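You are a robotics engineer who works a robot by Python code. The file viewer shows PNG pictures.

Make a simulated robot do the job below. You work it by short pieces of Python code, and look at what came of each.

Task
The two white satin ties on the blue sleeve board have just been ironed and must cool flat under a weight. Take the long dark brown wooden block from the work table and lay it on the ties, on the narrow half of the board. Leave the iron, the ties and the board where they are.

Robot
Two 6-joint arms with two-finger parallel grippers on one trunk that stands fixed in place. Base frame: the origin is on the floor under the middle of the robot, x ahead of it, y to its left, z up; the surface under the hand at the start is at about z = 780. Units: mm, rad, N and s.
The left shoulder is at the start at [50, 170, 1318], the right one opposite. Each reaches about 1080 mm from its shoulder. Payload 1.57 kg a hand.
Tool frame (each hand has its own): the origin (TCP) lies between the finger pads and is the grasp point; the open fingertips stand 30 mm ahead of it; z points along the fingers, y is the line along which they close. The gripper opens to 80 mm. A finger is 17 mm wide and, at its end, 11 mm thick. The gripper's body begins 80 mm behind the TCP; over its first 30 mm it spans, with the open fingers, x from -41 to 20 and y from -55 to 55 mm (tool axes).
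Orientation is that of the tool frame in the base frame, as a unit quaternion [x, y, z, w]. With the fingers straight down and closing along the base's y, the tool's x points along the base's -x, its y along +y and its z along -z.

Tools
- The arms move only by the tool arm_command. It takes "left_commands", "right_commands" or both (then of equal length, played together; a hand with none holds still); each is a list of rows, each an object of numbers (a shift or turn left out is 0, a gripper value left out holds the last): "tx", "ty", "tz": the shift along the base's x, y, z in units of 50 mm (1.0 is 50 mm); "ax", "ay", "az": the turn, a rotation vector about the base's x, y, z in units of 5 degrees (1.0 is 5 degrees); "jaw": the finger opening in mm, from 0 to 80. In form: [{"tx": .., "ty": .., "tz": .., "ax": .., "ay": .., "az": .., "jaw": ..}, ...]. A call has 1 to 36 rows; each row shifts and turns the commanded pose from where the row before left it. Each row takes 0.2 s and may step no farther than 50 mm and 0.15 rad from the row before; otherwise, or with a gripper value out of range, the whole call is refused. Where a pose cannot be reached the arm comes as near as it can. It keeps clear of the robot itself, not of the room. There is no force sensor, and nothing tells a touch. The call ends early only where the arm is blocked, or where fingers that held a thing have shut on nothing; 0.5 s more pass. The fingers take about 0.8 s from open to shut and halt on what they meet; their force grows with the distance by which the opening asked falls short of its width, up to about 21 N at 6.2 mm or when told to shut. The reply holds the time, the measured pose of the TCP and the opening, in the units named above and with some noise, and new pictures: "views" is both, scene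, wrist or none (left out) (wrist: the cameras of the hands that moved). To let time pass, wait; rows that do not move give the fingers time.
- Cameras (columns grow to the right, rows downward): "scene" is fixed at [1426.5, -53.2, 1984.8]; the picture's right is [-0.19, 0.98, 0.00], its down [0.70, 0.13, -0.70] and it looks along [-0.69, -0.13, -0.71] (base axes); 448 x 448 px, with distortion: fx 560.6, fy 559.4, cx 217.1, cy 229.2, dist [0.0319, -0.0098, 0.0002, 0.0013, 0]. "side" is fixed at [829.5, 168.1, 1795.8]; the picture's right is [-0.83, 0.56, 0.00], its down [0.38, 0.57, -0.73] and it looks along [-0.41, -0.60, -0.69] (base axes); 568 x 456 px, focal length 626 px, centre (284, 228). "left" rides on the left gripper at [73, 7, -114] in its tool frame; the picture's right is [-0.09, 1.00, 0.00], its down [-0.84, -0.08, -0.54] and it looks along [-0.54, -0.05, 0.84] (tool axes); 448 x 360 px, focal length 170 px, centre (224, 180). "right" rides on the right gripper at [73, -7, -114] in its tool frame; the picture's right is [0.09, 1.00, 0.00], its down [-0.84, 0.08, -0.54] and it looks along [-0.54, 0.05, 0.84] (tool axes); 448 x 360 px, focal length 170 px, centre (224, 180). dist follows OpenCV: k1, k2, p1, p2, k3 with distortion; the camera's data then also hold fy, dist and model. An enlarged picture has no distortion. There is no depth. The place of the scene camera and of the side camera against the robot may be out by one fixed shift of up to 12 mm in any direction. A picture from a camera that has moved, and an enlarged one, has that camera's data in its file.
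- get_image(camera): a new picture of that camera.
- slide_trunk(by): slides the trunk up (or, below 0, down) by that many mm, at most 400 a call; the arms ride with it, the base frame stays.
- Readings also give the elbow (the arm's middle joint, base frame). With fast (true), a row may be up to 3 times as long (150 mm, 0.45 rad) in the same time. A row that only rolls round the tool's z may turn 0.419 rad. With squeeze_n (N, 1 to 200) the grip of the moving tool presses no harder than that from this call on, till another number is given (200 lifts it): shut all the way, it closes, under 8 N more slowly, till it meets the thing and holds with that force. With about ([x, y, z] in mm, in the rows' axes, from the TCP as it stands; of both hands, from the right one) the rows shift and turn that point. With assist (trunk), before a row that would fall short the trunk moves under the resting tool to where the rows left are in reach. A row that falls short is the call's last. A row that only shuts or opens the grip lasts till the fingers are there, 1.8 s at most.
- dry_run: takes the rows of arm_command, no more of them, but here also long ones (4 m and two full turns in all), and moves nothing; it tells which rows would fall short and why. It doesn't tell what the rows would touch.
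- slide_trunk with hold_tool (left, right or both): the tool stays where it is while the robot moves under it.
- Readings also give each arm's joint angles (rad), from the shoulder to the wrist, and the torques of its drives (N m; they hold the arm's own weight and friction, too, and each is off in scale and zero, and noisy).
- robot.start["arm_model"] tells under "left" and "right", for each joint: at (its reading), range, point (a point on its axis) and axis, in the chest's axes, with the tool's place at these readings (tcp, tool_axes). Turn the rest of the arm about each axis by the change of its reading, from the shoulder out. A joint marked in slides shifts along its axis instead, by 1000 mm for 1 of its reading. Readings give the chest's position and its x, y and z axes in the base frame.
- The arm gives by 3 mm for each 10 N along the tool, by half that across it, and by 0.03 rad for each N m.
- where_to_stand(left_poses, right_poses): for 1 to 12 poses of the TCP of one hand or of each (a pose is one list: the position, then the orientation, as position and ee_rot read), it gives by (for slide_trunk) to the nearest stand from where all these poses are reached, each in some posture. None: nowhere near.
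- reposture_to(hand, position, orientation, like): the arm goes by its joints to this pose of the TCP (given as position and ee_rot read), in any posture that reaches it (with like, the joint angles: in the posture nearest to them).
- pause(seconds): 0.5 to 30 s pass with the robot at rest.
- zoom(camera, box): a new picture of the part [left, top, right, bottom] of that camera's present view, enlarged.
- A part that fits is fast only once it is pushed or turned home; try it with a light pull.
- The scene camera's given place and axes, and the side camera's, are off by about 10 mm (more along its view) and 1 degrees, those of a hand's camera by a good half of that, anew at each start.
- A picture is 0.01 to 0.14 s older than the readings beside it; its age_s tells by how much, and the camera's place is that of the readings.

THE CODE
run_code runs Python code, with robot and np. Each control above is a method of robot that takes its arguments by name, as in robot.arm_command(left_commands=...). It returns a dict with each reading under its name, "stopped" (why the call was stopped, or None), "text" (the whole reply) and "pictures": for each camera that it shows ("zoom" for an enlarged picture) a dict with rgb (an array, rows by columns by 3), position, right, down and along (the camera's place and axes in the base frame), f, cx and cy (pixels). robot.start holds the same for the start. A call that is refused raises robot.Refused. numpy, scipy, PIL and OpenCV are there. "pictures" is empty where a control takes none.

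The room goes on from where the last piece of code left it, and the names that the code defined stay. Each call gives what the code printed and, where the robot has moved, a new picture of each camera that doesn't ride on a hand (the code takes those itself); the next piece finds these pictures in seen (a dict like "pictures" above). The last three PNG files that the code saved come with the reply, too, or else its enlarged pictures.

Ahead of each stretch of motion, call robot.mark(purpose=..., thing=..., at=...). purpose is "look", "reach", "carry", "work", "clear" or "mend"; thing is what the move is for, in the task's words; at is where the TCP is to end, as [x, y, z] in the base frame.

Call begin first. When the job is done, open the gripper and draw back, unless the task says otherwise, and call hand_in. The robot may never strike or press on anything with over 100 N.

Request:
begin()

```text
The code runs in /workdir/runs/start0.
time_s: 0.0
left_position: [793.5, 169.8, 1097.0]
left_ee_rot: [0.001, 1.0, 0.0, -0.001]
left_grip_width: 80.0
left_joint angles: [0.0, 0.0, 0.159, 0.183, 0.0, -1.571, 0.0]
left_joint torques: [-0.03, -0.03, 0.29, 0.09, -0.01, -0.02, -0.01]
left_elbow: [694.2, 171.9, 1319.2]
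right_position: [206.5, -636.6, 1096.6]
right_ee_rot: [0.0, 1.0, 0.0, -0.001]
right_grip_width: 80.1
right_joint angles: [1.25, 0.0, 0.052, 0.04, 0.0, -1.571, -1.25]
right_joint torques: [0.0, 0.16, -0.47, -0.34, -0.02, -0.01, 0.01]
right_elbow: [175.0, -540.2, 1317.6]
trunk travel left (down, up): [-823.0, 147.0]
chest position: [1.6, -1.4, 1318.1]
chest axes: [[1.0, 0.0002, -0.001], [-0.0002, 1.0, 0.0007], [0.001, -0.0007, 1.0]]
at 0 s; pictures: scene, side
```

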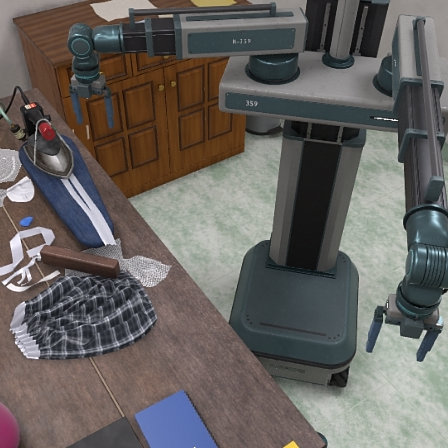

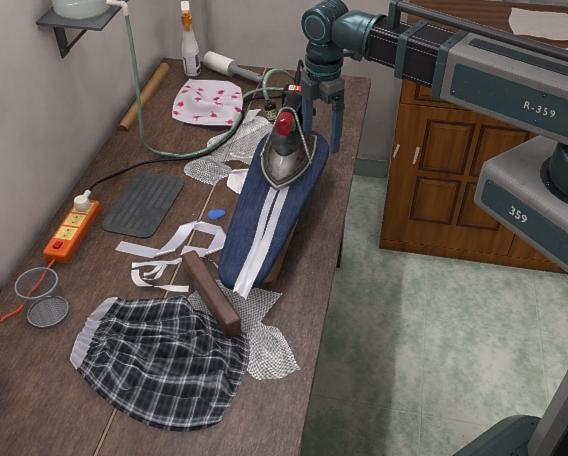

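```python
print(robot.start.keys())
import json
print(robot.start['arm_model'])
for k,p in robot.start['pictures'].items():
    print(k,{a:b for a,b in p.items() if a!='rgb'})
from PIL import Image
z1=robot.zoom(camera='side',box=[150,210,300,350])['pictures']['zoom']
z2=robot.zoom(camera='scene',box=[20,190,150,320])['pictures']['zoom']
z3=robot.zoom(camera='side',box=[180,80,380,310])['pictures']['zoom']
for i,z in enumerate([z1,z2,z3]):
    print({a:b for a,b in z.items() if a!='rgb'}, z['rgb'].shape)
    Image.fromarray(z['rgb']).save(f'z{i}.png')
```

```text
dict_keys(['stopped', 'text', 'time_s', 'left_position', 'left_ee_rot', 'left_grip_width', 'left_joint angles', 'left_joint torques', 'left_elbow', 'right_position', 'right_ee_rot', 'right_grip_width', 'right_joint angles', 'right_joint torques', 'right_elbow', 'trunk travel left (down, up)', 'chest position', 'chest axes', 'pictures', 'arm_model'])
{'left': {'at': [0.0, 0.0, 0.15882, 0.18378, 0.0, -1.5708, 0.0], 'range': [[-1.8675, 1.8675], [0.0, 0.0], [0.0, 0.24435], [0.0, 0.24435], [-2.86234, 2.86234], [-2.00713, 2.00713], [-3.00197, 3.00197]], 'point': [[48.8, 170.8, -109.4], [48.7, 170.9, 0.6], [487.5, 170.9, 1.1], [691.3, 170.9, 1.3], [691.3, 170.9, 1.3], [791.3, 170.9, 1.4], [791.4, 170.9, -63.6]], 'axis': [[-0.001, 0.0007, 1.0], [0.0, 0.0, 0.0], [1.0, 0.0, 0.001], [1.0, 0.0, 0.001], [-1.0, 0.0, -0.001], [0.0, -1.0, 0.0006], [-0.0009, 0.0006, 1.0]], 'slides': [False, False, True, True, False, False, False], 'tcp': [791.5, 170.8, -218.6], 'tool_axes': [[-1.0, 0.0, -0.0009], [0.0, 1.0, -0.0006], [0.0009, -0.0006, -1.0]]}, 'right': {'at': [1.25, 0.00017, 0.05149, 0.03997, 0.0, -1.5708, -1.25], 'range': [[-1.8675, 1.8675], [0.0, 0.0], [0.0, 0.24435], [0.0, 0.24435], [-2.86234, 2.86234], [-2.00713, 2.00713],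 [-3.00197, 3.00197]], 'point': [[48.8, -169.2, -109.1], [48.7, -169.1, 0.9], [153.3, -483.7, 1.2], [172.2, -540.5, 1.3], [172.2, -540.5, 1.3], [203.7, -635.4, 1.4], [203.7, -635.5, -63.6]], 'axis': [[0.001, -0.0007, -1.0], [0.0, 0.0, 0.0], [0.3153, -0.949, 0.001], [0.3153, -0.949, 0.001], [0.3153, -0.949, 0.001], [-0.949, -0.3153, -0.0006], [0.0009, -0.0007, -1.0]], 'slides': [False, False, True, True, False, False, False], 'tcp': [203.9, -635.6, -218.6], 'tool_axes': [[-1.0, 0.0001, -0.0009], [0.0001, 1.0, -0.0007], [0.0009, -0.0007, -1.0]]}}
scene {'position': array([1426.5,  -53.2, 1984.8]), 'right': array([-0.1891,  0.982 ,  0.    ]), 'down': array([ 0.7   ,  0.1348, -0.7014]), 'along': array([-0.6887, -0.1326, -0.7128]), 'f': 560.6, 'cx': 217.1, 'cy': 229.2, 'fy': 559.4, 'dist': array([ 0.0319, -0.0098,  0.0002,  0.0013,  0.    ]), 'model': 'radial', 'age_s': 0.046}
right {'position': array([ 134.5, -643. , 1212.6]), 'right': array([-0.0905,  0.9959,  0.0011]), 'down': array([0.8372, 0.0755, 0.5417]), 'along': array([ 0.5394,  0.05  , -0.8406]), 'f': 170.3, 'cx': 224.0, 'cy': 180.0, 'age_s': 0.039}
left {'position': array([ 721.2,  176.6, 1211. ]), 'right': array([9.330e-02, 9.957e-01, 6.000e-04]), 'down': array([ 0.8386, -0.0788,  0.5391]), 'along': array([ 0.5367, -0.0499, -0.8423]), 'f': 170.3, 'cx': 224.0, 'cy': 180.0, 'age_s': 0.03}
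side {'position': array([ 829.5,  168.1, 1795.8]), 'right': array([-0.8302,  0.5574,  0.    ]), 'down': array([ 0.3826,  0.5699, -0.7272]), 'along': array([-0.4054, -0.6038, -0.6864]), 'f': 626.4, 'cx': 284.0, 'cy': 228.0, 'age_s': 0.025}
{'position': array([ 829.5,  168.1, 1795.8]), 'right': array([-0.8302,  0.5574,  0.    ]), 'down': array([ 0.3826,  0.5699, -0.7272]), 'along': array([-0.4054, -0.6038, -0.6864]), 'f': 2040.4, 'cx': 476.2, 'cy': 58.6, 'age_s': 0.025} (456, 568, 3)
{'position': array([1426.5,  -53.2, 1984.8]), 'right': array([-0.1891,  0.982 ,  0.    ]), 'down': array([ 0.7   ,  0.1348, -0.7014]), 'along': array([-0.6887, -0.1326, -0.7128]), 'f': 1929.1, 'cx': 677.6, 'cy': 135.1, 'age_s': 0.046} (448, 448, 3)
{'position': array([ 829.5,  168.1, 1795.8]), 'right': array([-0.8302,  0.5574,  0.    ]), 'down': array([ 0.3826,  0.5699, -0.7272]), 'along': array([-0.4054, -0.6038, -0.6864]), 'f': 1242.0, 'cx': 291.9, 'cy': 293.4, 'age_s': 0.025} (456, 568, 3)
at 0 s; pictures: z0.png, z1.png, z2.png
```

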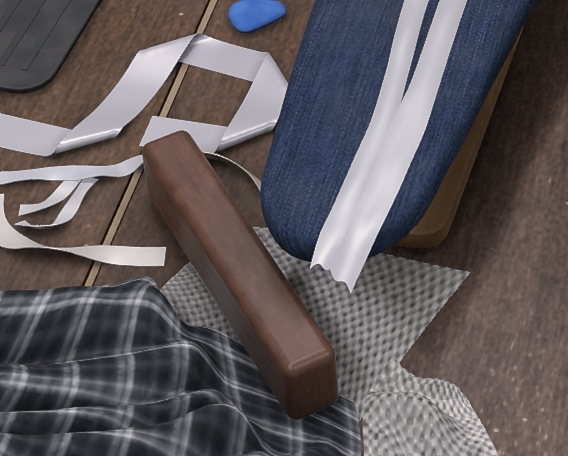

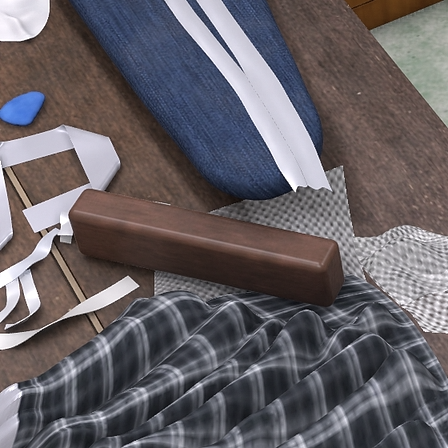

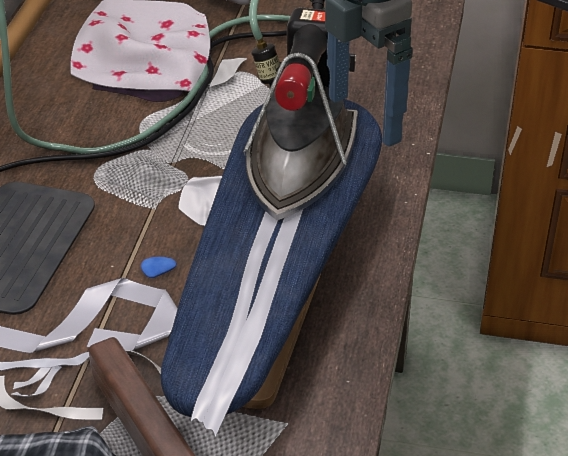

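```python
def save(p,name,scale=1):
    im=Image.fromarray(p['rgb'])
    if scale!=1: im=im.resize((int(im.width*scale),int(im.height*scale)),Image.LANCZOS)
    im.save(name)
r0=robot.get_image(camera='right')['pictures']['right']
l0=robot.get_image(camera='left')['pictures']['left']
save(r0,'r0.png',2);save(l0,'l0.png',2)
print(robot.start['text'])
```

```text
time_s: 0.0
left_position: [793.5, 169.8, 1097.0]
left_ee_rot: [0.001, 1.0, 0.0, -0.001]
left_grip_width: 80.0
left_joint angles: [0.0, 0.0, 0.159, 0.183, 0.0, -1.571, 0.0]
left_joint torques: [-0.03, -0.03, 0.29, 0.09, -0.01, -0.02, -0.01]
left_elbow: [694.2, 171.9, 1319.2]
right_position: [206.5, -636.6, 1096.6]
right_ee_rot: [0.0, 1.0, 0.0, -0.001]
right_grip_width: 80.1
right_joint angles: [1.25, 0.0, 0.052, 0.04, 0.0, -1.571, -1.25]
right_joint torques: [0.0, 0.16, -0.47, -0.34, -0.02, -0.01, 0.01]
right_elbow: [175.0, -540.2, 1317.6]
trunk travel left (down, up): [-823.0, 147.0]
chest position: [1.6, -1.4, 1318.1]
chest axes: [[1.0, 0.0002, -0.001], [-0.0002, 1.0, 0.0007], [0.001, -0.0007, 1.0]]
at 0 s; pictures: r0.png, l0.png
```

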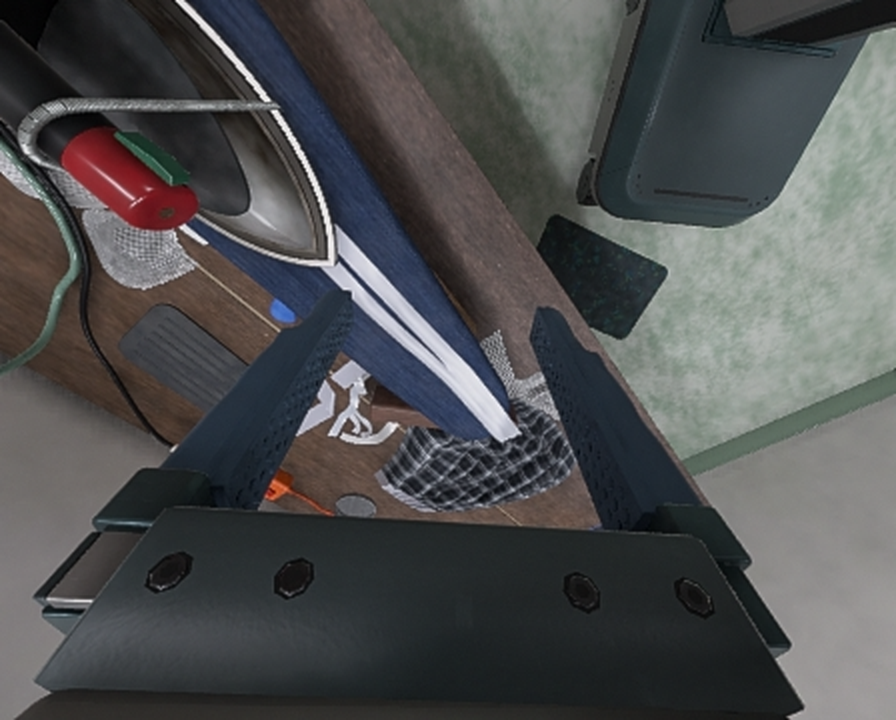

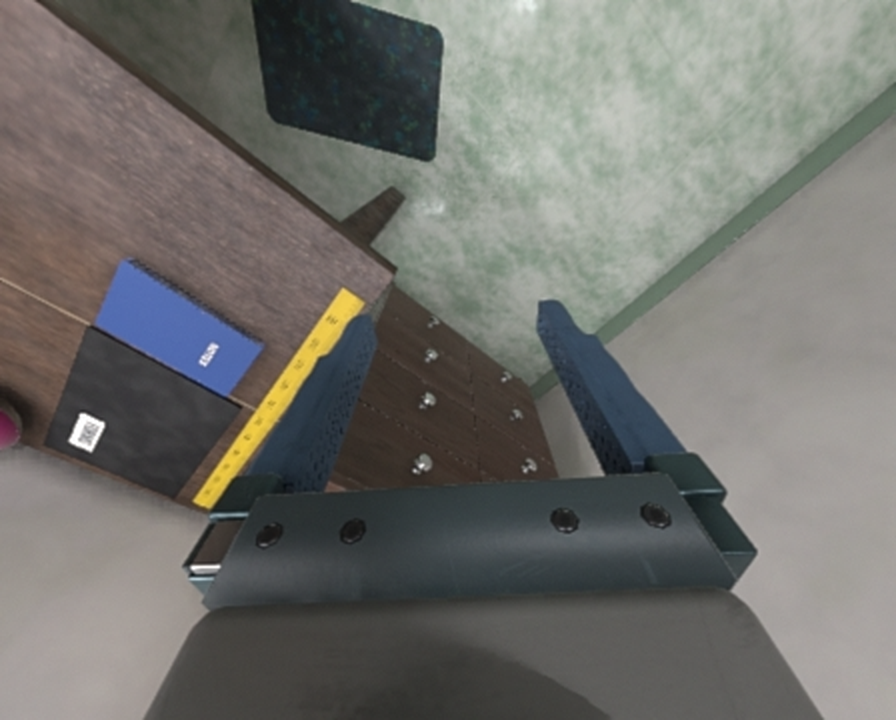

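```python
import cv2
from PIL import ImageDraw
def ray(p,u,v):
    x=(u-p['cx'])/p['f']; y=(v-p['cy'])/p.get('fy',p['f'])
    if 'dist' in p:
        q=cv2.undistortPoints(np.array([[[x,y]]],float),np.eye(3),np.array(p['dist']))[0,0]; x,y=q
    d=np.array(p['along'])+x*np.array(p['right'])+y*np.array(p['down'])
    return np.array(p['position'],float),d/np.linalg.norm(d)
def onz(p,u,v,z):
    o,d=ray(p,u,v); return o+d*(z-o[2])/d[2]
def tri(*obs):
    A=np.zeros((3,3));b=np.zeros(3);R=[]
    for p,u,v in obs:
        o,d=ray(p,u,v);M=np.eye(3)-np.outer(d,d);A+=M;b+=M@o;R.append((o,M))
    X=np.linalg.solve(A,b)
    return X.round(1),[round(float(np.linalg.norm(M@(X-o))),1) for o,M in R]
def proj(p,X):
    d=np.array(X,float)-p['position']; z=d@p['along']; x=d@p['right']/z; y=d@p['down']/z
    if 'dist' in p:
        k1,k2,p1,p2,k3=p['dist'];r2=x*x+y*y;c=1+k1*r2+k2*r2*r2
        x,y=x*c+2*p1*x*y+p2*(r2+2*x*x),y*c+p1*(r2+2*y*y)+2*p2*x*y
    return np.array([p['cx']+p['f']*x,p['cy']+p.get('fy',p['f'])*y])
def grid(p,name,scale=2,step=50,pts=None):
    im=Image.fromarray(p['rgb']);im=im.resize((im.width*scale,im.height*scale),Image.LANCZOS)
    d=ImageDraw.Draw(im)
    if step:
        for u in range(0,p['rgb'].shape[1],step):
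            d.text((u*scale+2,0),str(u),fill='yellow')
            for v in range(0,p['rgb'].shape[0],step):
                d.line([(u*scale-3,v*scale),(u*scale+3,v*scale)],fill='yellow');d.line([(u*scale,v*scale-3),(u*scale,v*scale+3)],fill='yellow')
        for v in range(0,p['rgb'].shape[0],step): d.text((0,v*scale+2),str(v),fill='yellow')
    for X in (pts if pts is not None else []):
        u,v=proj(p,X)*scale; d.ellipse([u-3,v-3,u+3,v+3],outline='lime')
    im.save(name)
zs=robot.zoom(camera='side',box=[155,245,275,341])['pictures']['zoom']
zc=robot.zoom(camera='scene',box=[35,215,125,305])['pictures']['zoom']
zr=robot.zoom(camera='right',box=[140,100,300,230])['pictures']['zoom']
grid(zs,'a.png');grid(zc,'b.png');grid(zr,'c.png')
```

```text
at 0 s; pictures: a.png, b.png, c.png
```

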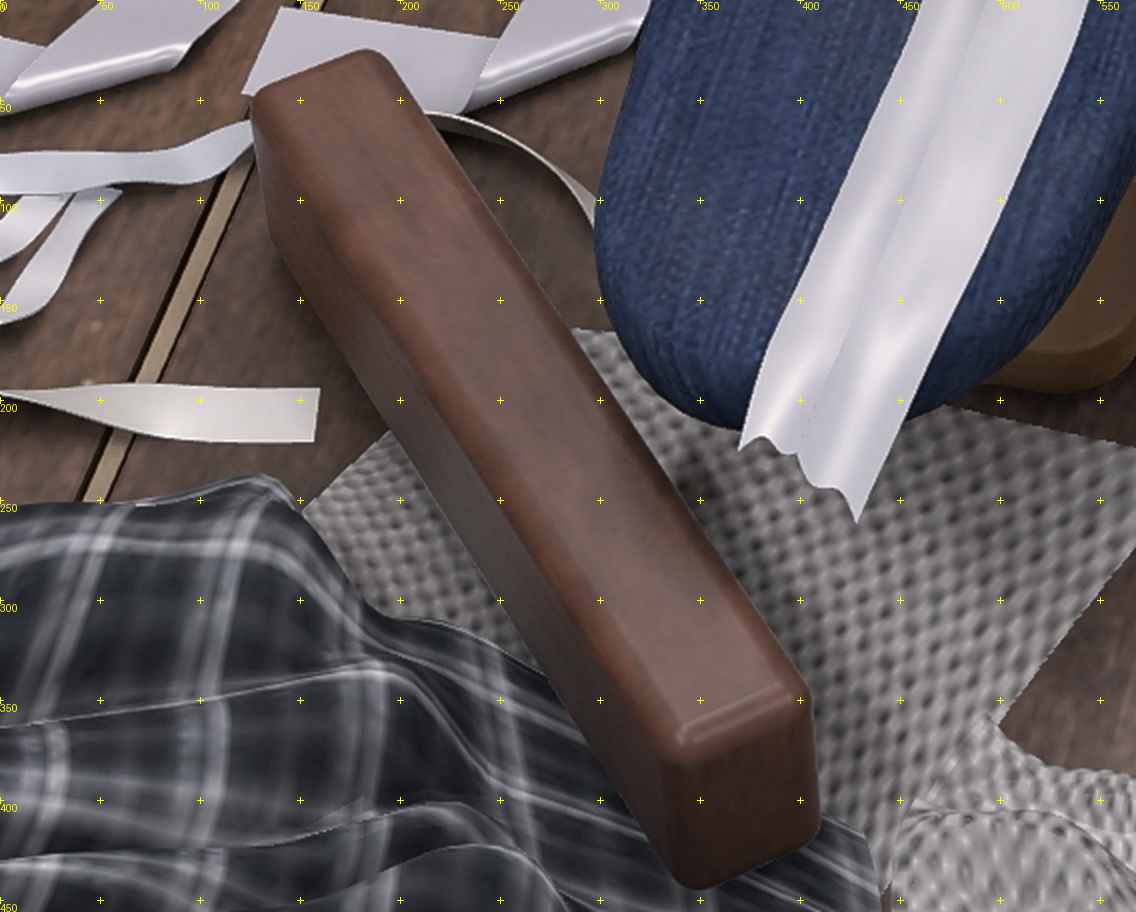

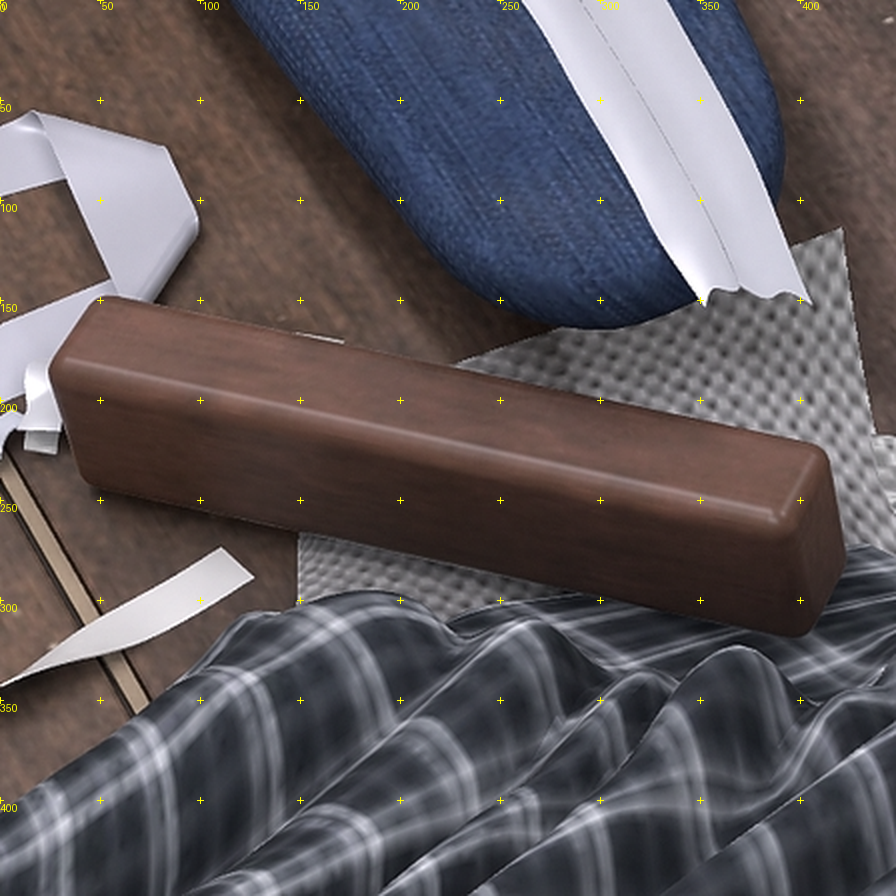

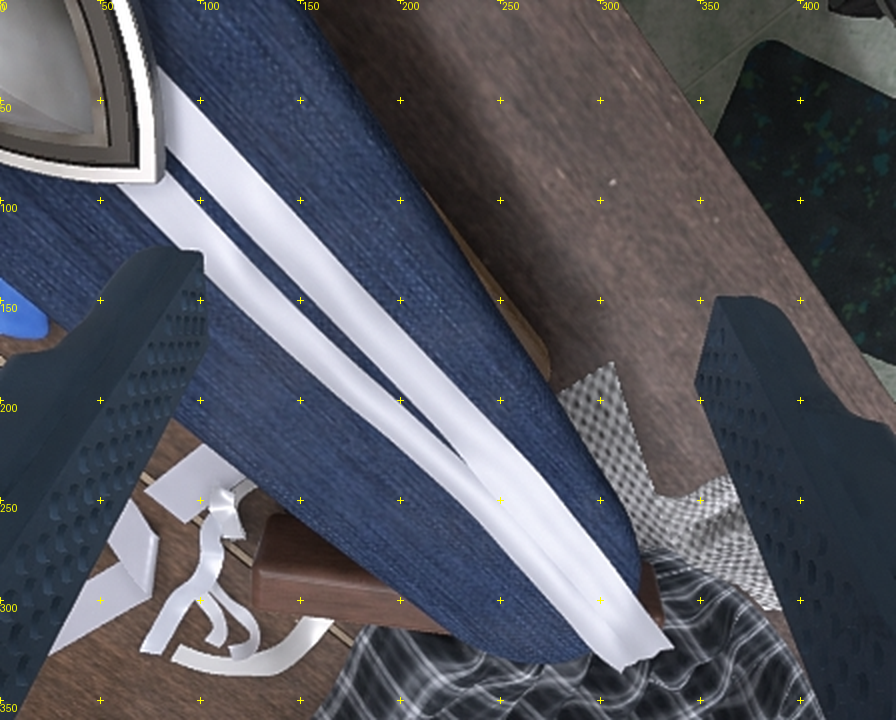

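```python
print('tieA',tri((zs,369.5,224.5),(zc,352.5,152.5)),tri((zs,369.5,224.5),(zc,352.5,152.5),(zr,311,335)))
print('tieB',tri((zs,428.5,261),(zc,406,152)),tri((zs,428.5,261),(zc,406,152),(zr,336,324)))
print('rib1',tri((zs,160,194),(zc,110.5,274)))
print('rib2',tri((zs,157,221),(zc,127,288.5)))
print('net',tri((z1,469,272),(zc,421,114)),tri((z1,469,272),(zc,421,114),(zr,306,181)))
print('blk top corners')
print(tri((zs,125,49),(zc,23,181)))
print(tri((zs,188,22),(zc,48,146)))
print(tri((zs,338,379),(zc,393,263)))
print(tri((zs,405,345),(zc,413,222)))
print('bottom',tri((zs,343,448),(zc,402,321)),tri((zs,411,417),(zc,424,281)),tri((zs,136,120),(zc,42,243)))
zs2=robot.zoom(camera='side',box=[215,95,350,215])['pictures']['zoom']
zc2=robot.zoom(camera='scene',box=[5,85,125,205])['pictures']['zoom']
zr2=robot.zoom(camera='right',box=[0,0,224,180])['pictures']['zoom']
grid(zs2,'a.png');grid(zc2,'b.png');grid(zr2,'c.png')
```

```text
tieA (array([ 469.5, -544.5,  874.5]), [2.2, 2.2]) (array([ 473.6, -538.9,  881.6]), [3.0, 3.5, 2.4])
tieB (array([ 457. , -519.4,  867.3]), [2.7, 2.7]) (array([ 461.8, -514.2,  875.3]), [3.4, 3.7, 1.5])
rib1 (array([ 499.6, -692.8,  773.5]), [1.5, 1.5])
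rib2 (array([ 508.1, -679.3,  773.5]), [1.3, 1.3])
net (array([ 348. , -557.6,  778.1]), [3.1, 3.1]) (array([ 353.1, -552.1,  786.1]), [3.7, 3.9, 2.0])
blk top corners
(array([ 488.2, -736.4,  828. ]), [0.7, 0.7])
(array([ 456.2, -736.7,  824.9]), [0.9, 0.9])
(array([ 503.8, -516.6,  827.6]), [2.1, 2.1])
(array([ 472.5, -515.7,  827.6]), [2.8, 2.8])
bottom (array([ 503.9, -518.4,  778.3]), [2.6, 2.6]) (array([ 471.9, -516.4,  777. ]), [3.4, 3.4]) (array([ 488.2, -738. ,  776.8]), [0.9, 0.9])
at 0 s; pictures: a.png, b.png, c.png
```

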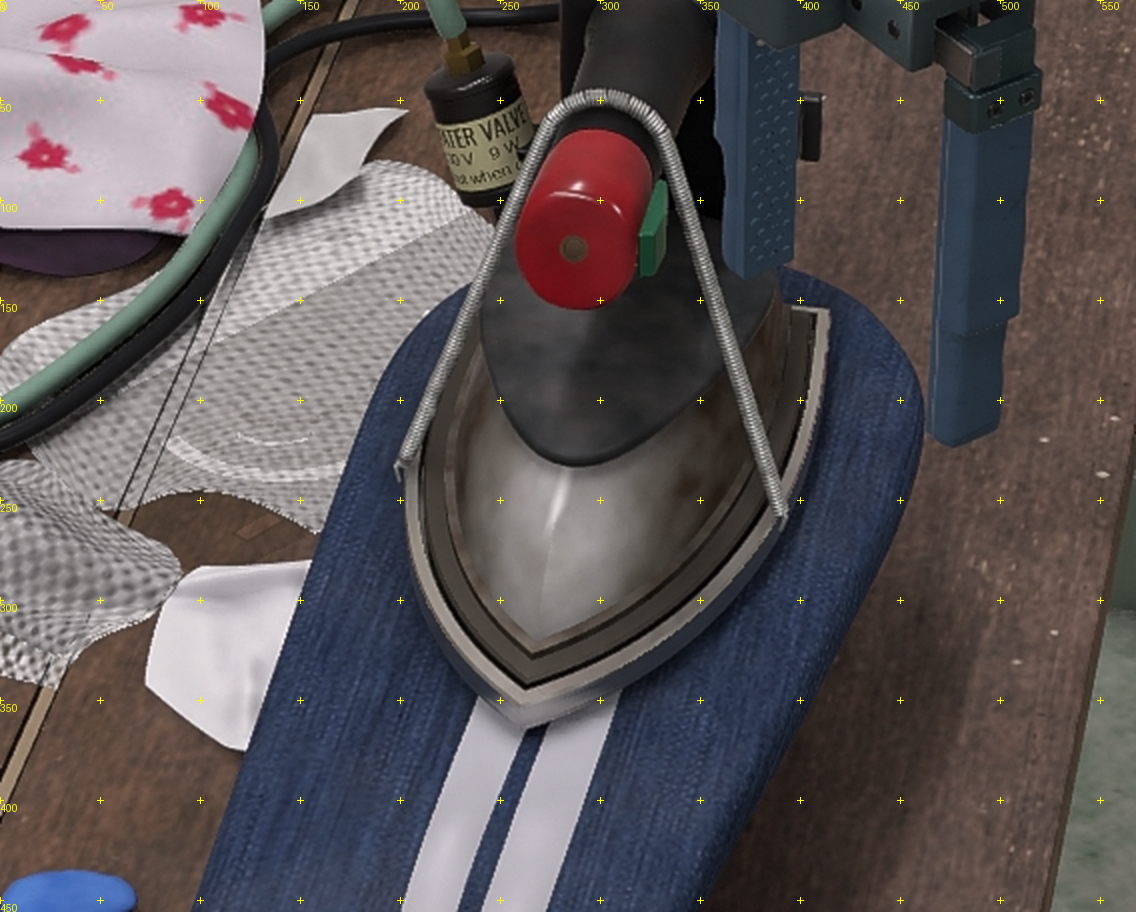

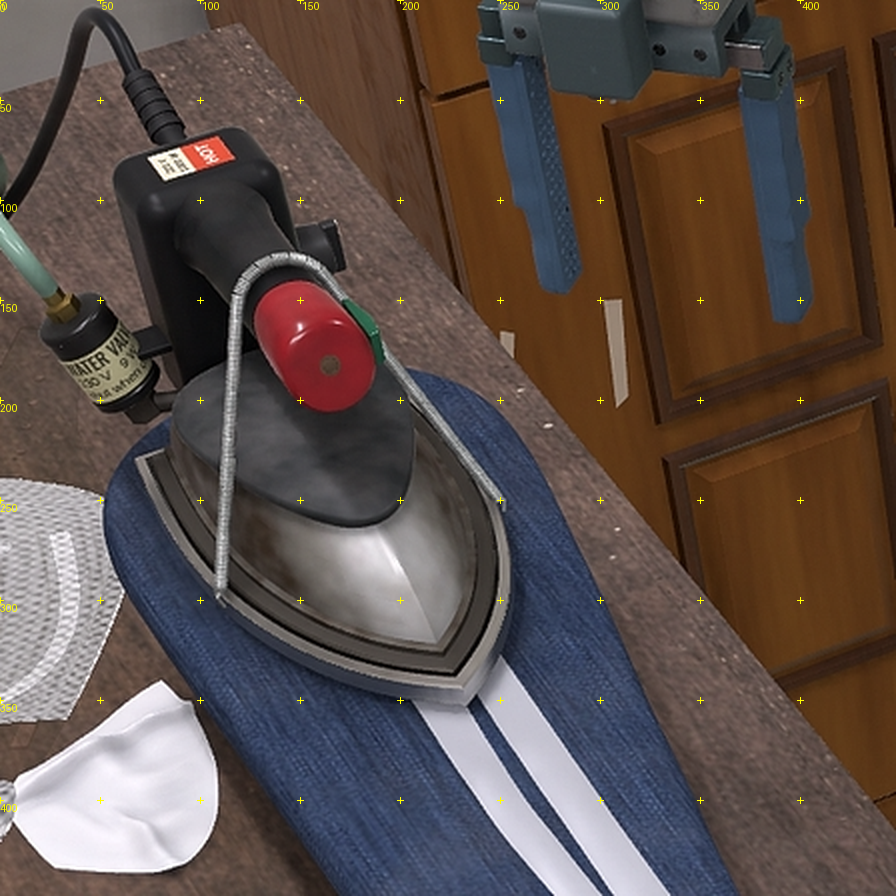

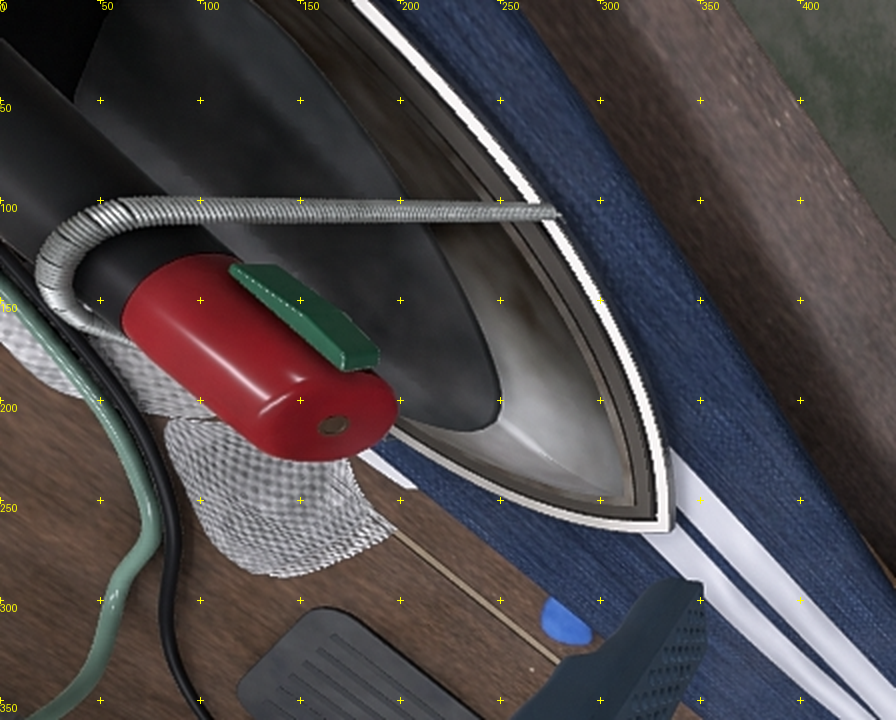

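```python
print(tri((zs2,379,131),(zc2,280,139)),tri((zs2,482,215),(zc2,397,154)))
print('screw',tri((zs2,287,124),(zc2,164.5,182.5)),tri((zs2,287,124),(zc2,164.5,182.5),(zr2,166,212.5)))
print('irontip',tri((zs2,263,345),(zc2,230,338)),tri((zs2,263,345),(zc2,230,338),(zr2,328,260)))
zc3=robot.zoom(camera='scene',box=[350,280,448,378])['pictures']['zoom']
zc4=robot.zoom(camera='scene',box=[110,248,310,448])['pictures']['zoom']
zl=robot.zoom(camera='left',box=[20,100,220,260])['pictures']['zoom']
grid(zc3,'a.png');grid(zc4,'b.png');grid(zl,'c.png')
```

```text
(array([ 202.8, -680.5, 1072.9]), [0.9, 0.9]) (array([ 204.9, -588. , 1074.2]), [1.9, 1.9])
screw (array([ 184. , -796.4, 1004.3]), [1.3, 1.3]) (array([ 183.1, -797.9, 1003.8]), [0.7, 1.9, 1.4])
irontip (array([ 237.3, -742.6,  898. ]), [2.1, 2.1]) (array([ 236.7, -743.7,  897.4]), [1.8, 2.5, 1.0])
at 0 s; pictures: a.png, b.png, c.png
```

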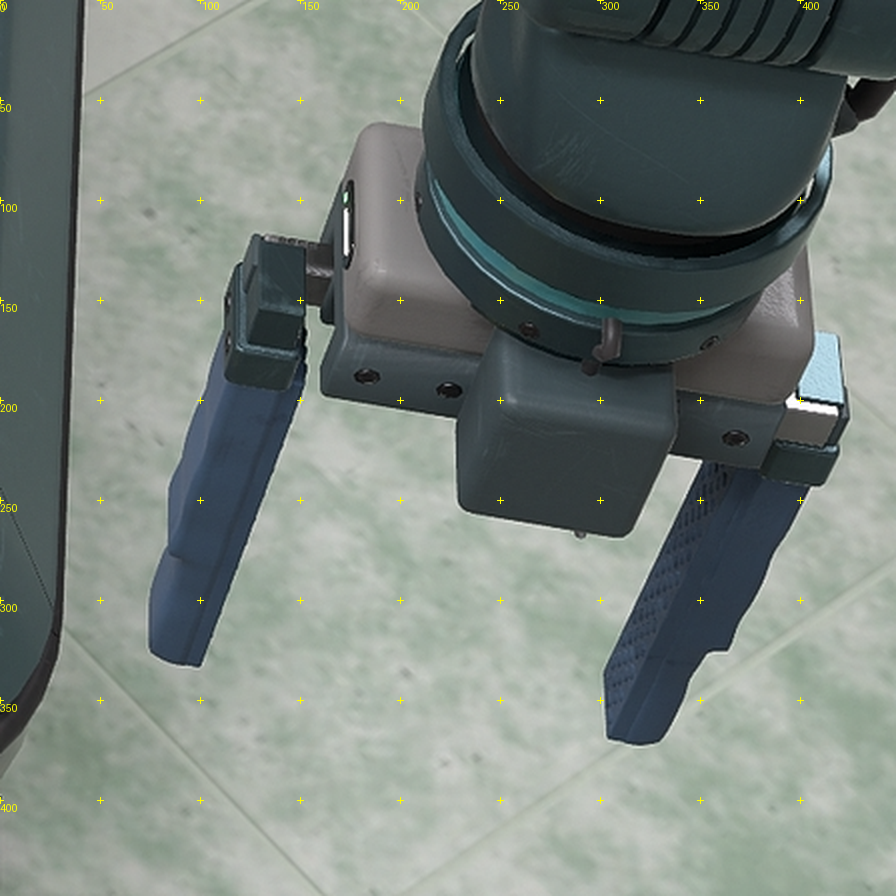

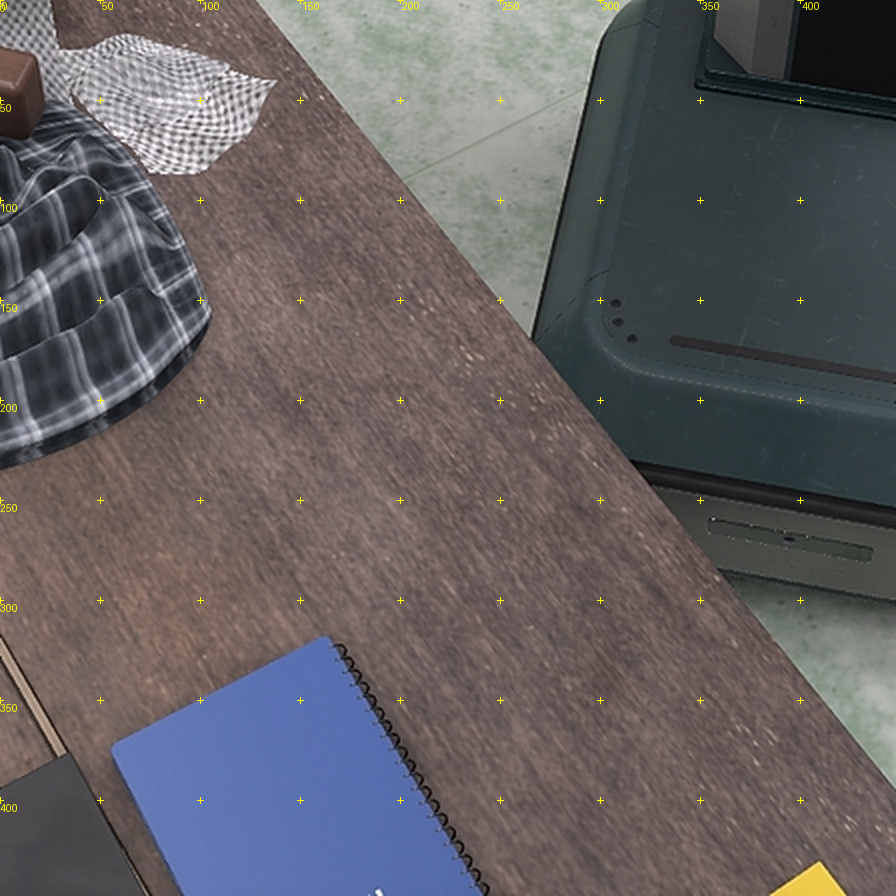

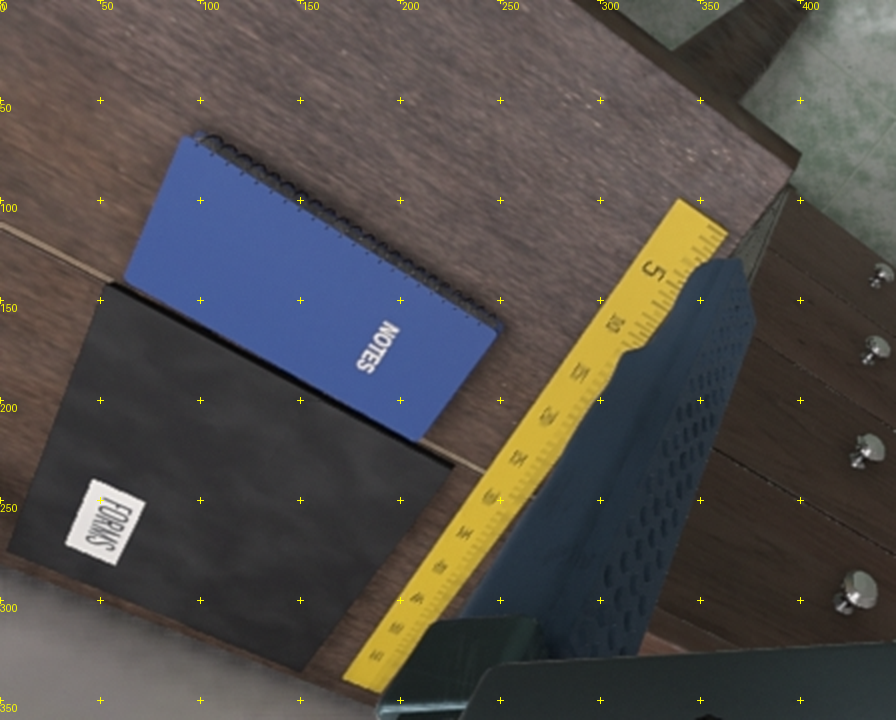

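```python
zs5=robot.zoom(camera='side',box=[175,175,325,305])['pictures']['zoom']
zc5=robot.zoom(camera='scene',box=[10,155,125,270])['pictures']['zoom']
zr5=robot.zoom(camera='right',box=[110,100,330,276])['pictures']['zoom']
grid(zs5,'a.png');grid(zc5,'b.png');grid(zr5,'c.png')
```

```text
at 0 s; pictures: a.png, b.png, c.png
```

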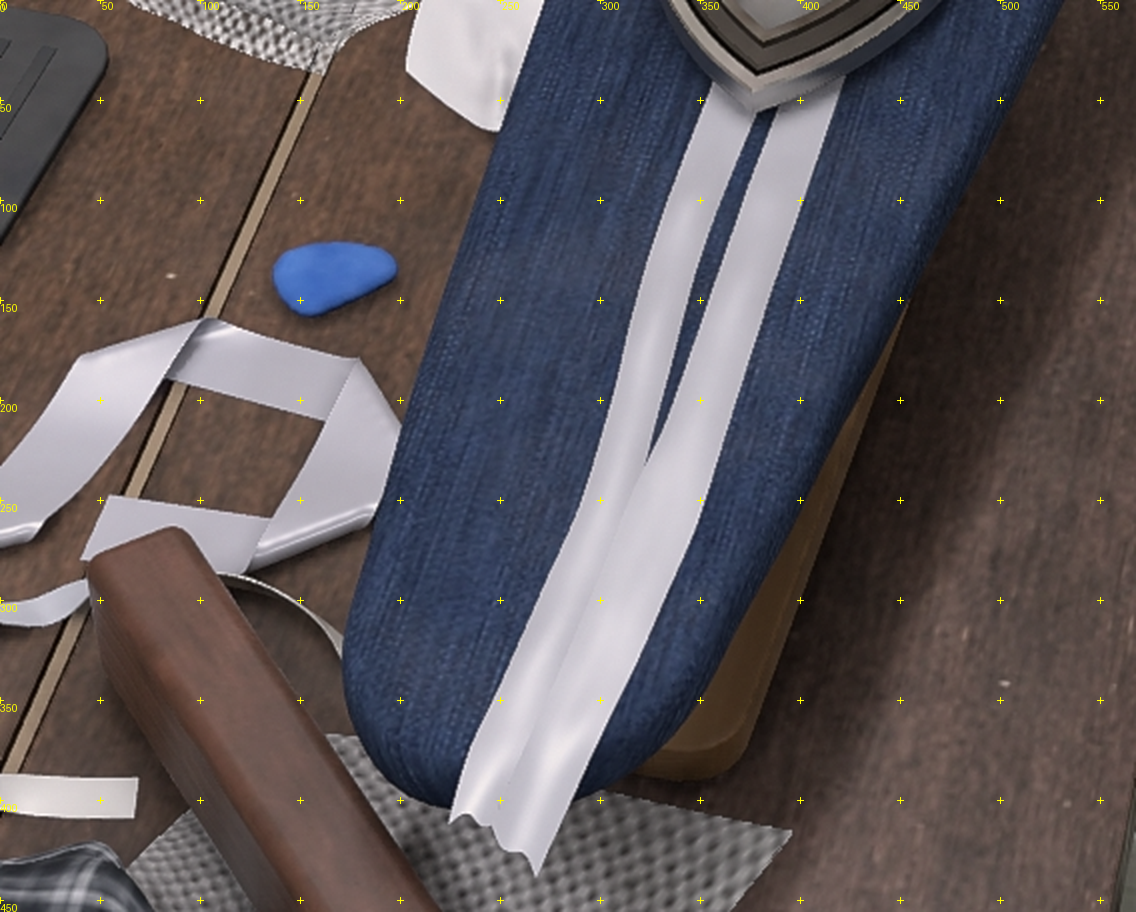

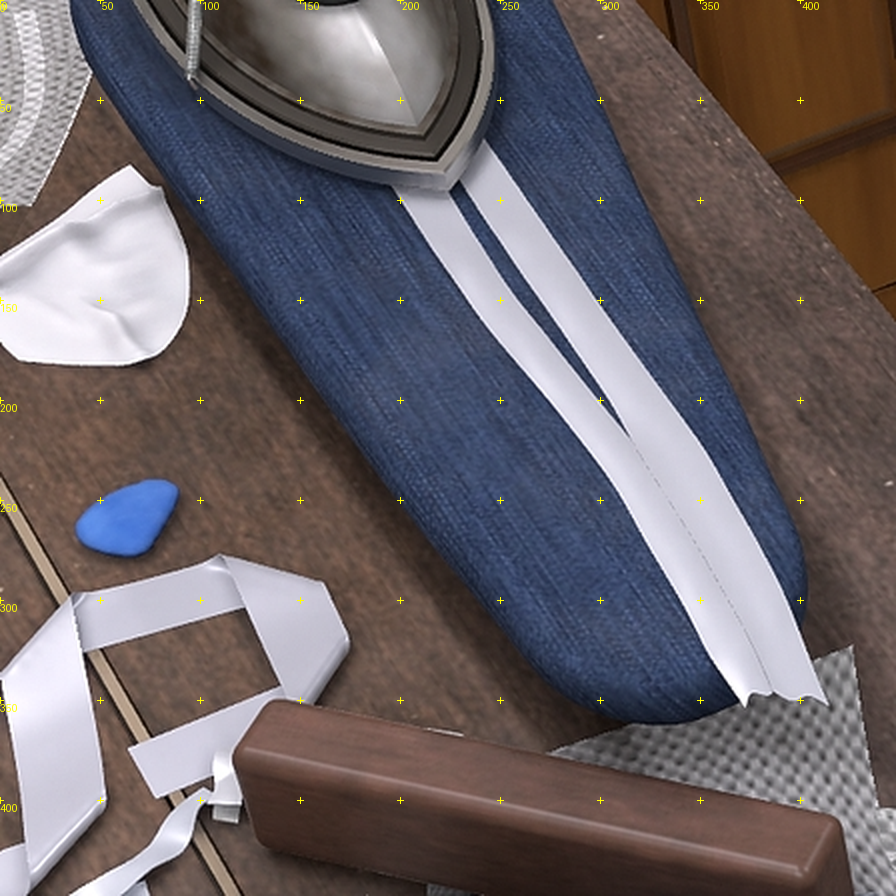

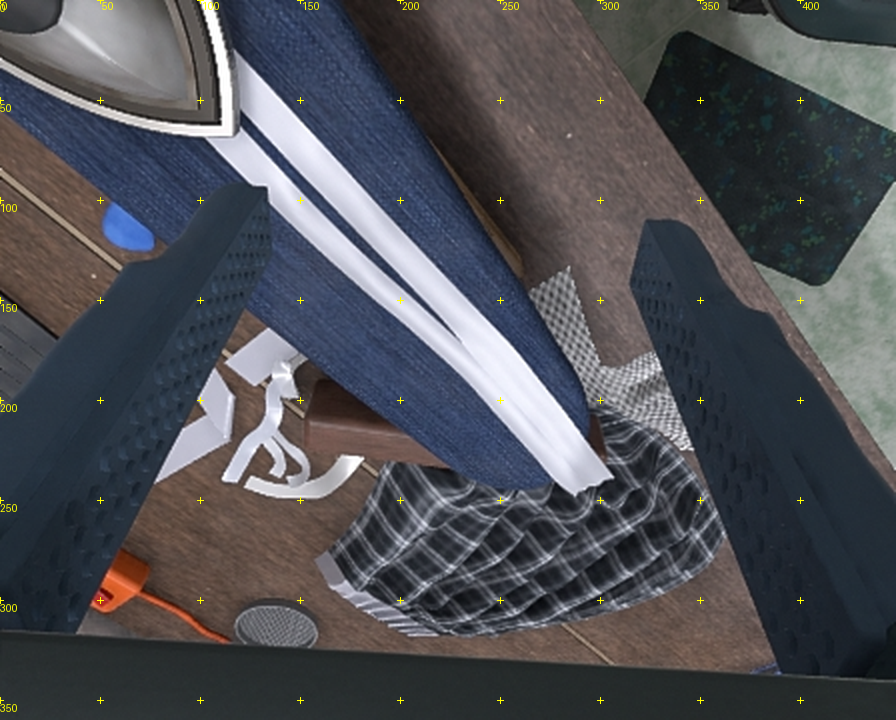

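```python
from scipy.optimize import least_squares
from scipy.spatial.transform import Rotation as Rot
for p in [z1,z3,zs,zs2,zs5]: p['cam']='side'
for p in [z2,zc,zc2,zc3,zc4,zc5]: p['cam']='scene'
for p in [r0,zr,zr2,zr5]: p['cam']='right'
for p in [l0,zl]: p['cam']='left'
cams=['side','scene','right','left']
def corr(p,c):
    q=dict(p); i=cams.index(p['cam']); t=c[6*i:6*i+3]; w=c[6*i+3:6*i+6]
    M=np.array([p['right'],p['down'],p['along']]).T
    M2=M@Rot.from_rotvec(w).as_matrix()
    q['position']=np.array(p['position'])+M@t
    q['right'],q['down'],q['along']=M2.T
    return q
F={
'tieA':[(zs,369.5,224.5),(zc,352.5,152.5),(zr,311,335)],
'tieB':[(zs,428.5,261),(zc,406,152),(zr,336.5,324)],
'rib1':[(zs,160,194),(zc,110.5,274),(zr,151,309)],
'rib2':[(zs,157,221),(zc,127,288.5),(zr,167,310.5)],
'net':[(zs5,396,415.5),(zc,421,114),(zr,306,181)],
'screw':[(zs2,287,124),(zc2,164.5,182.5),(zr2,166,212.5)],
'irontip':[(zs2,263,345),(zc2,230,338),(zr2,328,260)],
'fork':[(zs5,324,230),(zc5,315,219),(zr,234,232)],
'speck':[(zs5,502.5,341.5),(zc5,444.5,241.5),(zr,306,91)],
'wrib':[(zs5,54.5,247.5),(zc5,64.5,373.5),(zr,72.5,245)],
'wrib2':[(zs5,40.5,279.5),(zc5,78,399),(zr,92.5,261)],
'wrib3':[(zs5,179,179),(zc5,110,277)],
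'nb1':[(zc4,163.5,318),(zl,92,67)],
'nb2':[(zc4,55.5,373),(zl,62,139)],
'ruler':[(zc4,409.5,431),(zl,339.5,99.5)],
'tieL':[(zs5,355,43),(zc5,196,92.5)],
'tieR':[(zs5,422.5,38),(zc5,242.5,70)],
}
RP=np.array([206.5,-636.6,1096.6]);LP=np.array([793.5,169.8,1097.0])
K=[(RP+[0,-45.5,-30],[(zs2,379,131),(zc2,280,139)],1.5),(RP+[0,45.5,-30],[(zs2,482,215),(zc2,397,154)],1.5),
(LP+[8,-40,-30],[(zc3,100,333)],1.5),(LP+[8,40,-30],[(zc3,304,369)],1.5),(LP+[-8,40,-30],[(zc3,302,337)],1.5),
(RP+[-8,-40,-30],[(zr,102,126)],1.2),(RP+[-8,40,-30],[(zr,358,148)],1.2),(RP+[8,40,-30],[(zr,347,191)],1.2),(LP+[-8,-40,-30],[(zl,371,130)],1.2),(LP+[8,-40,-30],[(zl,378,160)],1.2)]
def perp(q,u,v,X):
    o,d=ray(q,u,v); e=(X-o)-((X-o)@d)*d; return e
def solve(F,K):
    names=list(F)
    x0=np.concatenate([np.zeros(24)]+[tri(*F[n])[0] for n in names])
    def res(x):
        c=x[:24];r=[]
        for i,cn in enumerate(cams):
            s=(9,0.012) if i<2 else (4,0.007)
            r+=list(c[6*i:6*i+3]/s[0])+list(c[6*i+3:6*i+6]/s[1])
        for j,n in enumerate(names):
            X=x[24+3*j:27+3*j]
            for p,u,v in F[n]: r+=list(perp(corr(p,c),u,v,X)/0.8)
        for X,obs,s in K:
            for p,u,v in obs: r+=list(perp(corr(p,c),u,v,X)/s)
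        return np.array(r)
    S=least_squares(res,x0,loss='soft_l1',x_scale='jac')
    c=S.x[:24]
    print(c.reshape(4,6).round(4))
    for j,n in enumerate(names):
        X=S.x[24+3*j:27+3*j];print(n,X.round(1),[round(float(np.linalg.norm(perp(corr(p,c),u,v,X))),1) for p,u,v in F[n]])
    for X,obs,s in K: print(X,[perp(corr(p,c),u,v,X).round(1) for p,u,v in obs])
    return c
C=solve(F,K)
def T(*obs): return tri(*[(corr(p,C),u,v) for p,u,v in obs])
print('block')
for o in [((zs,125,49),(zc,23,181)),((zs,188,22),(zc,48,146)),((zs,338,379),(zc,393,263)),((zs,405,345),(zc,413,222)),((zs,343,448),(zc,402,321)),((zs,411,417),(zc,424,281)),((zs,136,120),(zc,42,243))]: print(T(*o))
```

```text
[[-1.72760e+00  1.14300e+00 -1.34727e+01 -6.40000e-03 -2.40000e-03
   1.60000e-03]
 [ 9.94500e-01  5.12520e+00 -4.46000e-01  3.20000e-03  7.00000e-04
  -1.60000e-02]
 [ 1.58630e+00  1.34100e+00  9.36640e+00 -1.60000e-03 -2.40000e-03
   1.10000e-03]
 [-3.05060e+00  1.70410e+00 -3.01190e+00  6.00000e-04 -6.20000e-03
  -3.00000e-04]]
tieA [ 479.5 -536.6  876.1] [1.2, 0.2, 1.0]
tieB [ 467.8 -511.6  870. ] [0.4, 0.4, 0.2]
rib1 [ 527.4 -671.   797.8] [9.8, 0.3, 33.5]
rib2 [ 533.1 -659.5  794.8] [7.9, 0.3, 26.9]
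net [ 359.  -549.4  780.9] [0.2, 0.1, 0.1]
screw [ 189.2 -797.7  997.2] [0.5, 0.4, 0.2]
irontip [ 243.1 -742.3  891.5] [0.3, 1.0, 0.7]
fork [ 361.4 -622.5  879. ] [1.4, 1.2, 0.2]
speck [ 268.5 -564.6  778.2] [0.1, 0.2, 0.1]
wrib [ 463.5 -795.6  778.5] [0.9, 0.4, 1.3]
wrib2 [ 484.6 -775.2  778. ] [0.6, 0.4, 1.3]
wrib3 [ 366.8 -801.6  784.6] [0.0, 0.0]
nb1 [ 803.6 -245.8  790. ] [0.2, 0.2]
nb2 [ 884.6 -337.3  790.1] [0.1, 0.1]
ruler [868.8  17.8 784.7] [0.0, 0.0]
tieL [ 250.3 -760.1  880.1] [1.5, 1.4]
tieR [ 211.3 -739.   877.7] [0.9, 0.9]
[ 206.5 -682.1 1066.6] [array([-0.1, -0.5,  0.7]), array([-0.2,  0.8, -0.3])]
[ 206.5 -591.1 1066.6] [array([ 0.2, -0.5,  0.4]), array([ 0.4, -0.5, -0.3])]
[ 801.5  129.8 1067. ] [array([0.4, 1.6, 0.1])]
[ 801.5  209.8 1067. ] [array([ 0.2, -0.4, -0.2])]
[ 785.5  209.8 1067. ] [array([-0.2, -0.3,  0.1])]
[ 198.5 -676.6 1066.6] [array([ 0. ,  0.5, -0.1])]
[ 198.5 -596.6 1066.6] [array([-0.2, -0.1, -0.1])]
[ 214.5 -596.6 1066.6] [array([ 0. , -0.1, -0. ])]
[ 785.5  129.8 1067. ] [array([-0.5, -0.1, -0.2])]
[ 801.5  129.8 1067. ] [array([0.6, 0.1, 0.3])]
block
(array([ 501.3, -726. ,  831.3]), [1.6, 1.6])
(array([ 468.9, -727.1,  827.5]), [0.2, 0.2])
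(array([ 516.6, -506.1,  834.3]), [0.3, 0.3])
(array([ 485. , -505.8,  833.5]), [0.2, 0.2])
(array([ 517.4, -506.7,  786.7]), [0.1, 0.1])
(array([ 485.2, -505.3,  784.6]), [0.6, 0.6])
(array([ 501.9, -726.3,  781.5]), [0.2, 0.2])
at 0 s; pictures: none, as the robot has not moved
```

```python
F['rib1']=F['rib1'][:2];F['rib2']=F['rib2'][:2]
C=solve(F,K)
B=[T(*o)[0] for o in [((zs,125,49),(zc,23,181)),((zs,188,22),(zc,48,146)),((zs,338,379),(zc,393,263)),((zs,405,345),(zc,413,222)),((zs,343,448),(zc,402,321)),((zs,411,417),(zc,424,281)),((zs,136,120),(zc,42,243))]]
print(np.array(B))
def projv(p,X):
    d=X-p['position']; z=d@p['along']
    return (p['cx']+p['f']*(d@p['right'])/z).astype(np.float32),(p['cy']+p['f']*(d@p['down'])/z).astype(np.float32)
def ortho(p,z,name,x0=150,x1=600,y0=-850,y1=-450,s=2,polys=()):
    xs=np.arange(x0,x1,1/s);ys=np.arange(y1,y0,-1/s)
    X=np.stack(np.broadcast_arrays(xs[None,:],ys[:,None],np.array(z,float)),-1)
    u,v=projv(p,X)
    im=Image.fromarray(cv2.remap(p['rgb'],u-.5,v-.5,cv2.INTER_CUBIC));d=ImageDraw.Draw(im)
    for x in range(x0,x1,50):
        d.text(((x-x0)*s+2,0),str(x),fill='yellow')
        for y in range(y0,y1,50):
            a,b=(x-x0)*s,(y1-y)*s;d.line([(a-3,b),(a+3,b)],fill='yellow');d.line([(a,b-3),(a,b+3)],fill='yellow')
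    for y in range(y0,y1,50): d.text((0,(y1-y)*s),str(y),fill='yellow')
    for P in polys:
        q=[((a[0]-x0)*s,(y1-a[1])*s) for a in P];d.line(q+q[:1],fill='lime')
    im.save(name)
pb=[B[0],B[1],B[3],B[2]]
ortho(corr(zs5,C),880,'a.png',polys=[pb]);ortho(corr(zc5,C),880,'b.png',polys=[pb]);ortho(corr(zr5,C),880,'c.png',polys=[pb])
```

```text
[[-1.77060e+00  4.45870e+00 -1.20175e+01 -3.80000e-03 -2.50000e-03
   2.00000e-04]
 [ 2.05180e+00  6.03850e+00 -4.89300e-01  3.90000e-03 -1.00000e-04
  -1.63000e-02]
 [ 1.90930e+00  7.78100e-01  7.77540e+00 -5.40000e-03 -4.00000e-03
   1.90000e-03]
 [-3.08670e+00  1.70340e+00 -2.97300e+00  6.00000e-04 -6.10000e-03
  -4.00000e-04]]
tieA [ 480.4 -536.3  877.1] [0.4, 0.2, 0.4]
tieB [ 468.5 -511.3  871.1] [0.2, 0.3, 0.5]
rib1 [ 512.9 -681.5  778.5] [0.1, 0.1]
rib2 [ 521.5 -667.9  778.9] [0.1, 0.1]
net [ 359.6 -549.4  781.8] [0.2, 0.1, 0.2]
screw [ 188.8 -798.8  996.9] [0.2, 0.1, 0.1]
irontip [ 243.2 -742.8  891.7] [0.3, 1.0, 0.7]
fork [ 362.  -622.6  879.6] [1.2, 1.2, 0.1]
speck [ 269.  -564.7  779.1] [0.1, 0.2, 0.1]
wrib [ 464.1 -795.6  779.3] [0.2, 0.2, 0.3]
wrib2 [ 485.1 -775.1  778.9] [0.1, 0.3, 0.2]
wrib3 [ 366.6 -802.3  784.4] [0.0, 0.0]
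nb1 [ 803.6 -245.7  790. ] [0.2, 0.2]
nb2 [ 884.6 -337.2  790.1] [0.1, 0.1]
ruler [868.7  17.9 784.8] [0.0, 0.0]
tieL [ 250.5 -760.6  880.3] [1.5, 1.5]
tieR [ 211.6 -739.4  878. ] [0.9, 0.9]
[ 206.5 -682.1 1066.6] [array([-0.6, -0.2,  0.8]), array([-0.3,  1.2, -0.5])]
[ 206.5 -591.1 1066.6] [array([-0.3, -0.3,  0.5]), array([ 0.4, -0.1, -0.4])]
[ 801.5  129.8 1067. ] [array([0.3, 1.5, 0.1])]
[ 801.5  209.8 1067. ] [array([ 0.1, -0.5, -0.2])]
[ 785.5  209.8 1067. ] [array([-0.2, -0.4,  0.1])]
[ 198.5 -676.6 1066.6] [array([ 0.4,  0.9, -0.1])]
[ 198.5 -596.6 1066.6] [array([ 0.1, -0.5, -0.2])]
[ 214.5 -596.6 1066.6] [array([ 0.1, -0.5, -0.1])]
[ 785.5  129.8 1067. ] [array([-0.5, -0.1, -0.2])]
[ 801.5  129.8 1067. ] [array([0.6, 0.1, 0.3])]
[[ 501.  -726.6  830.6]
 [ 468.7 -727.6  827. ]
 [ 516.2 -506.4  833.7]
 [ 484.6 -506.2  833. ]
 [ 516.9 -507.2  786. ]
 [ 484.7 -505.8  784. ]
 [ 501.5 -727.   780.8]]
at 0 s; pictures: a.png, b.png, c.png
```

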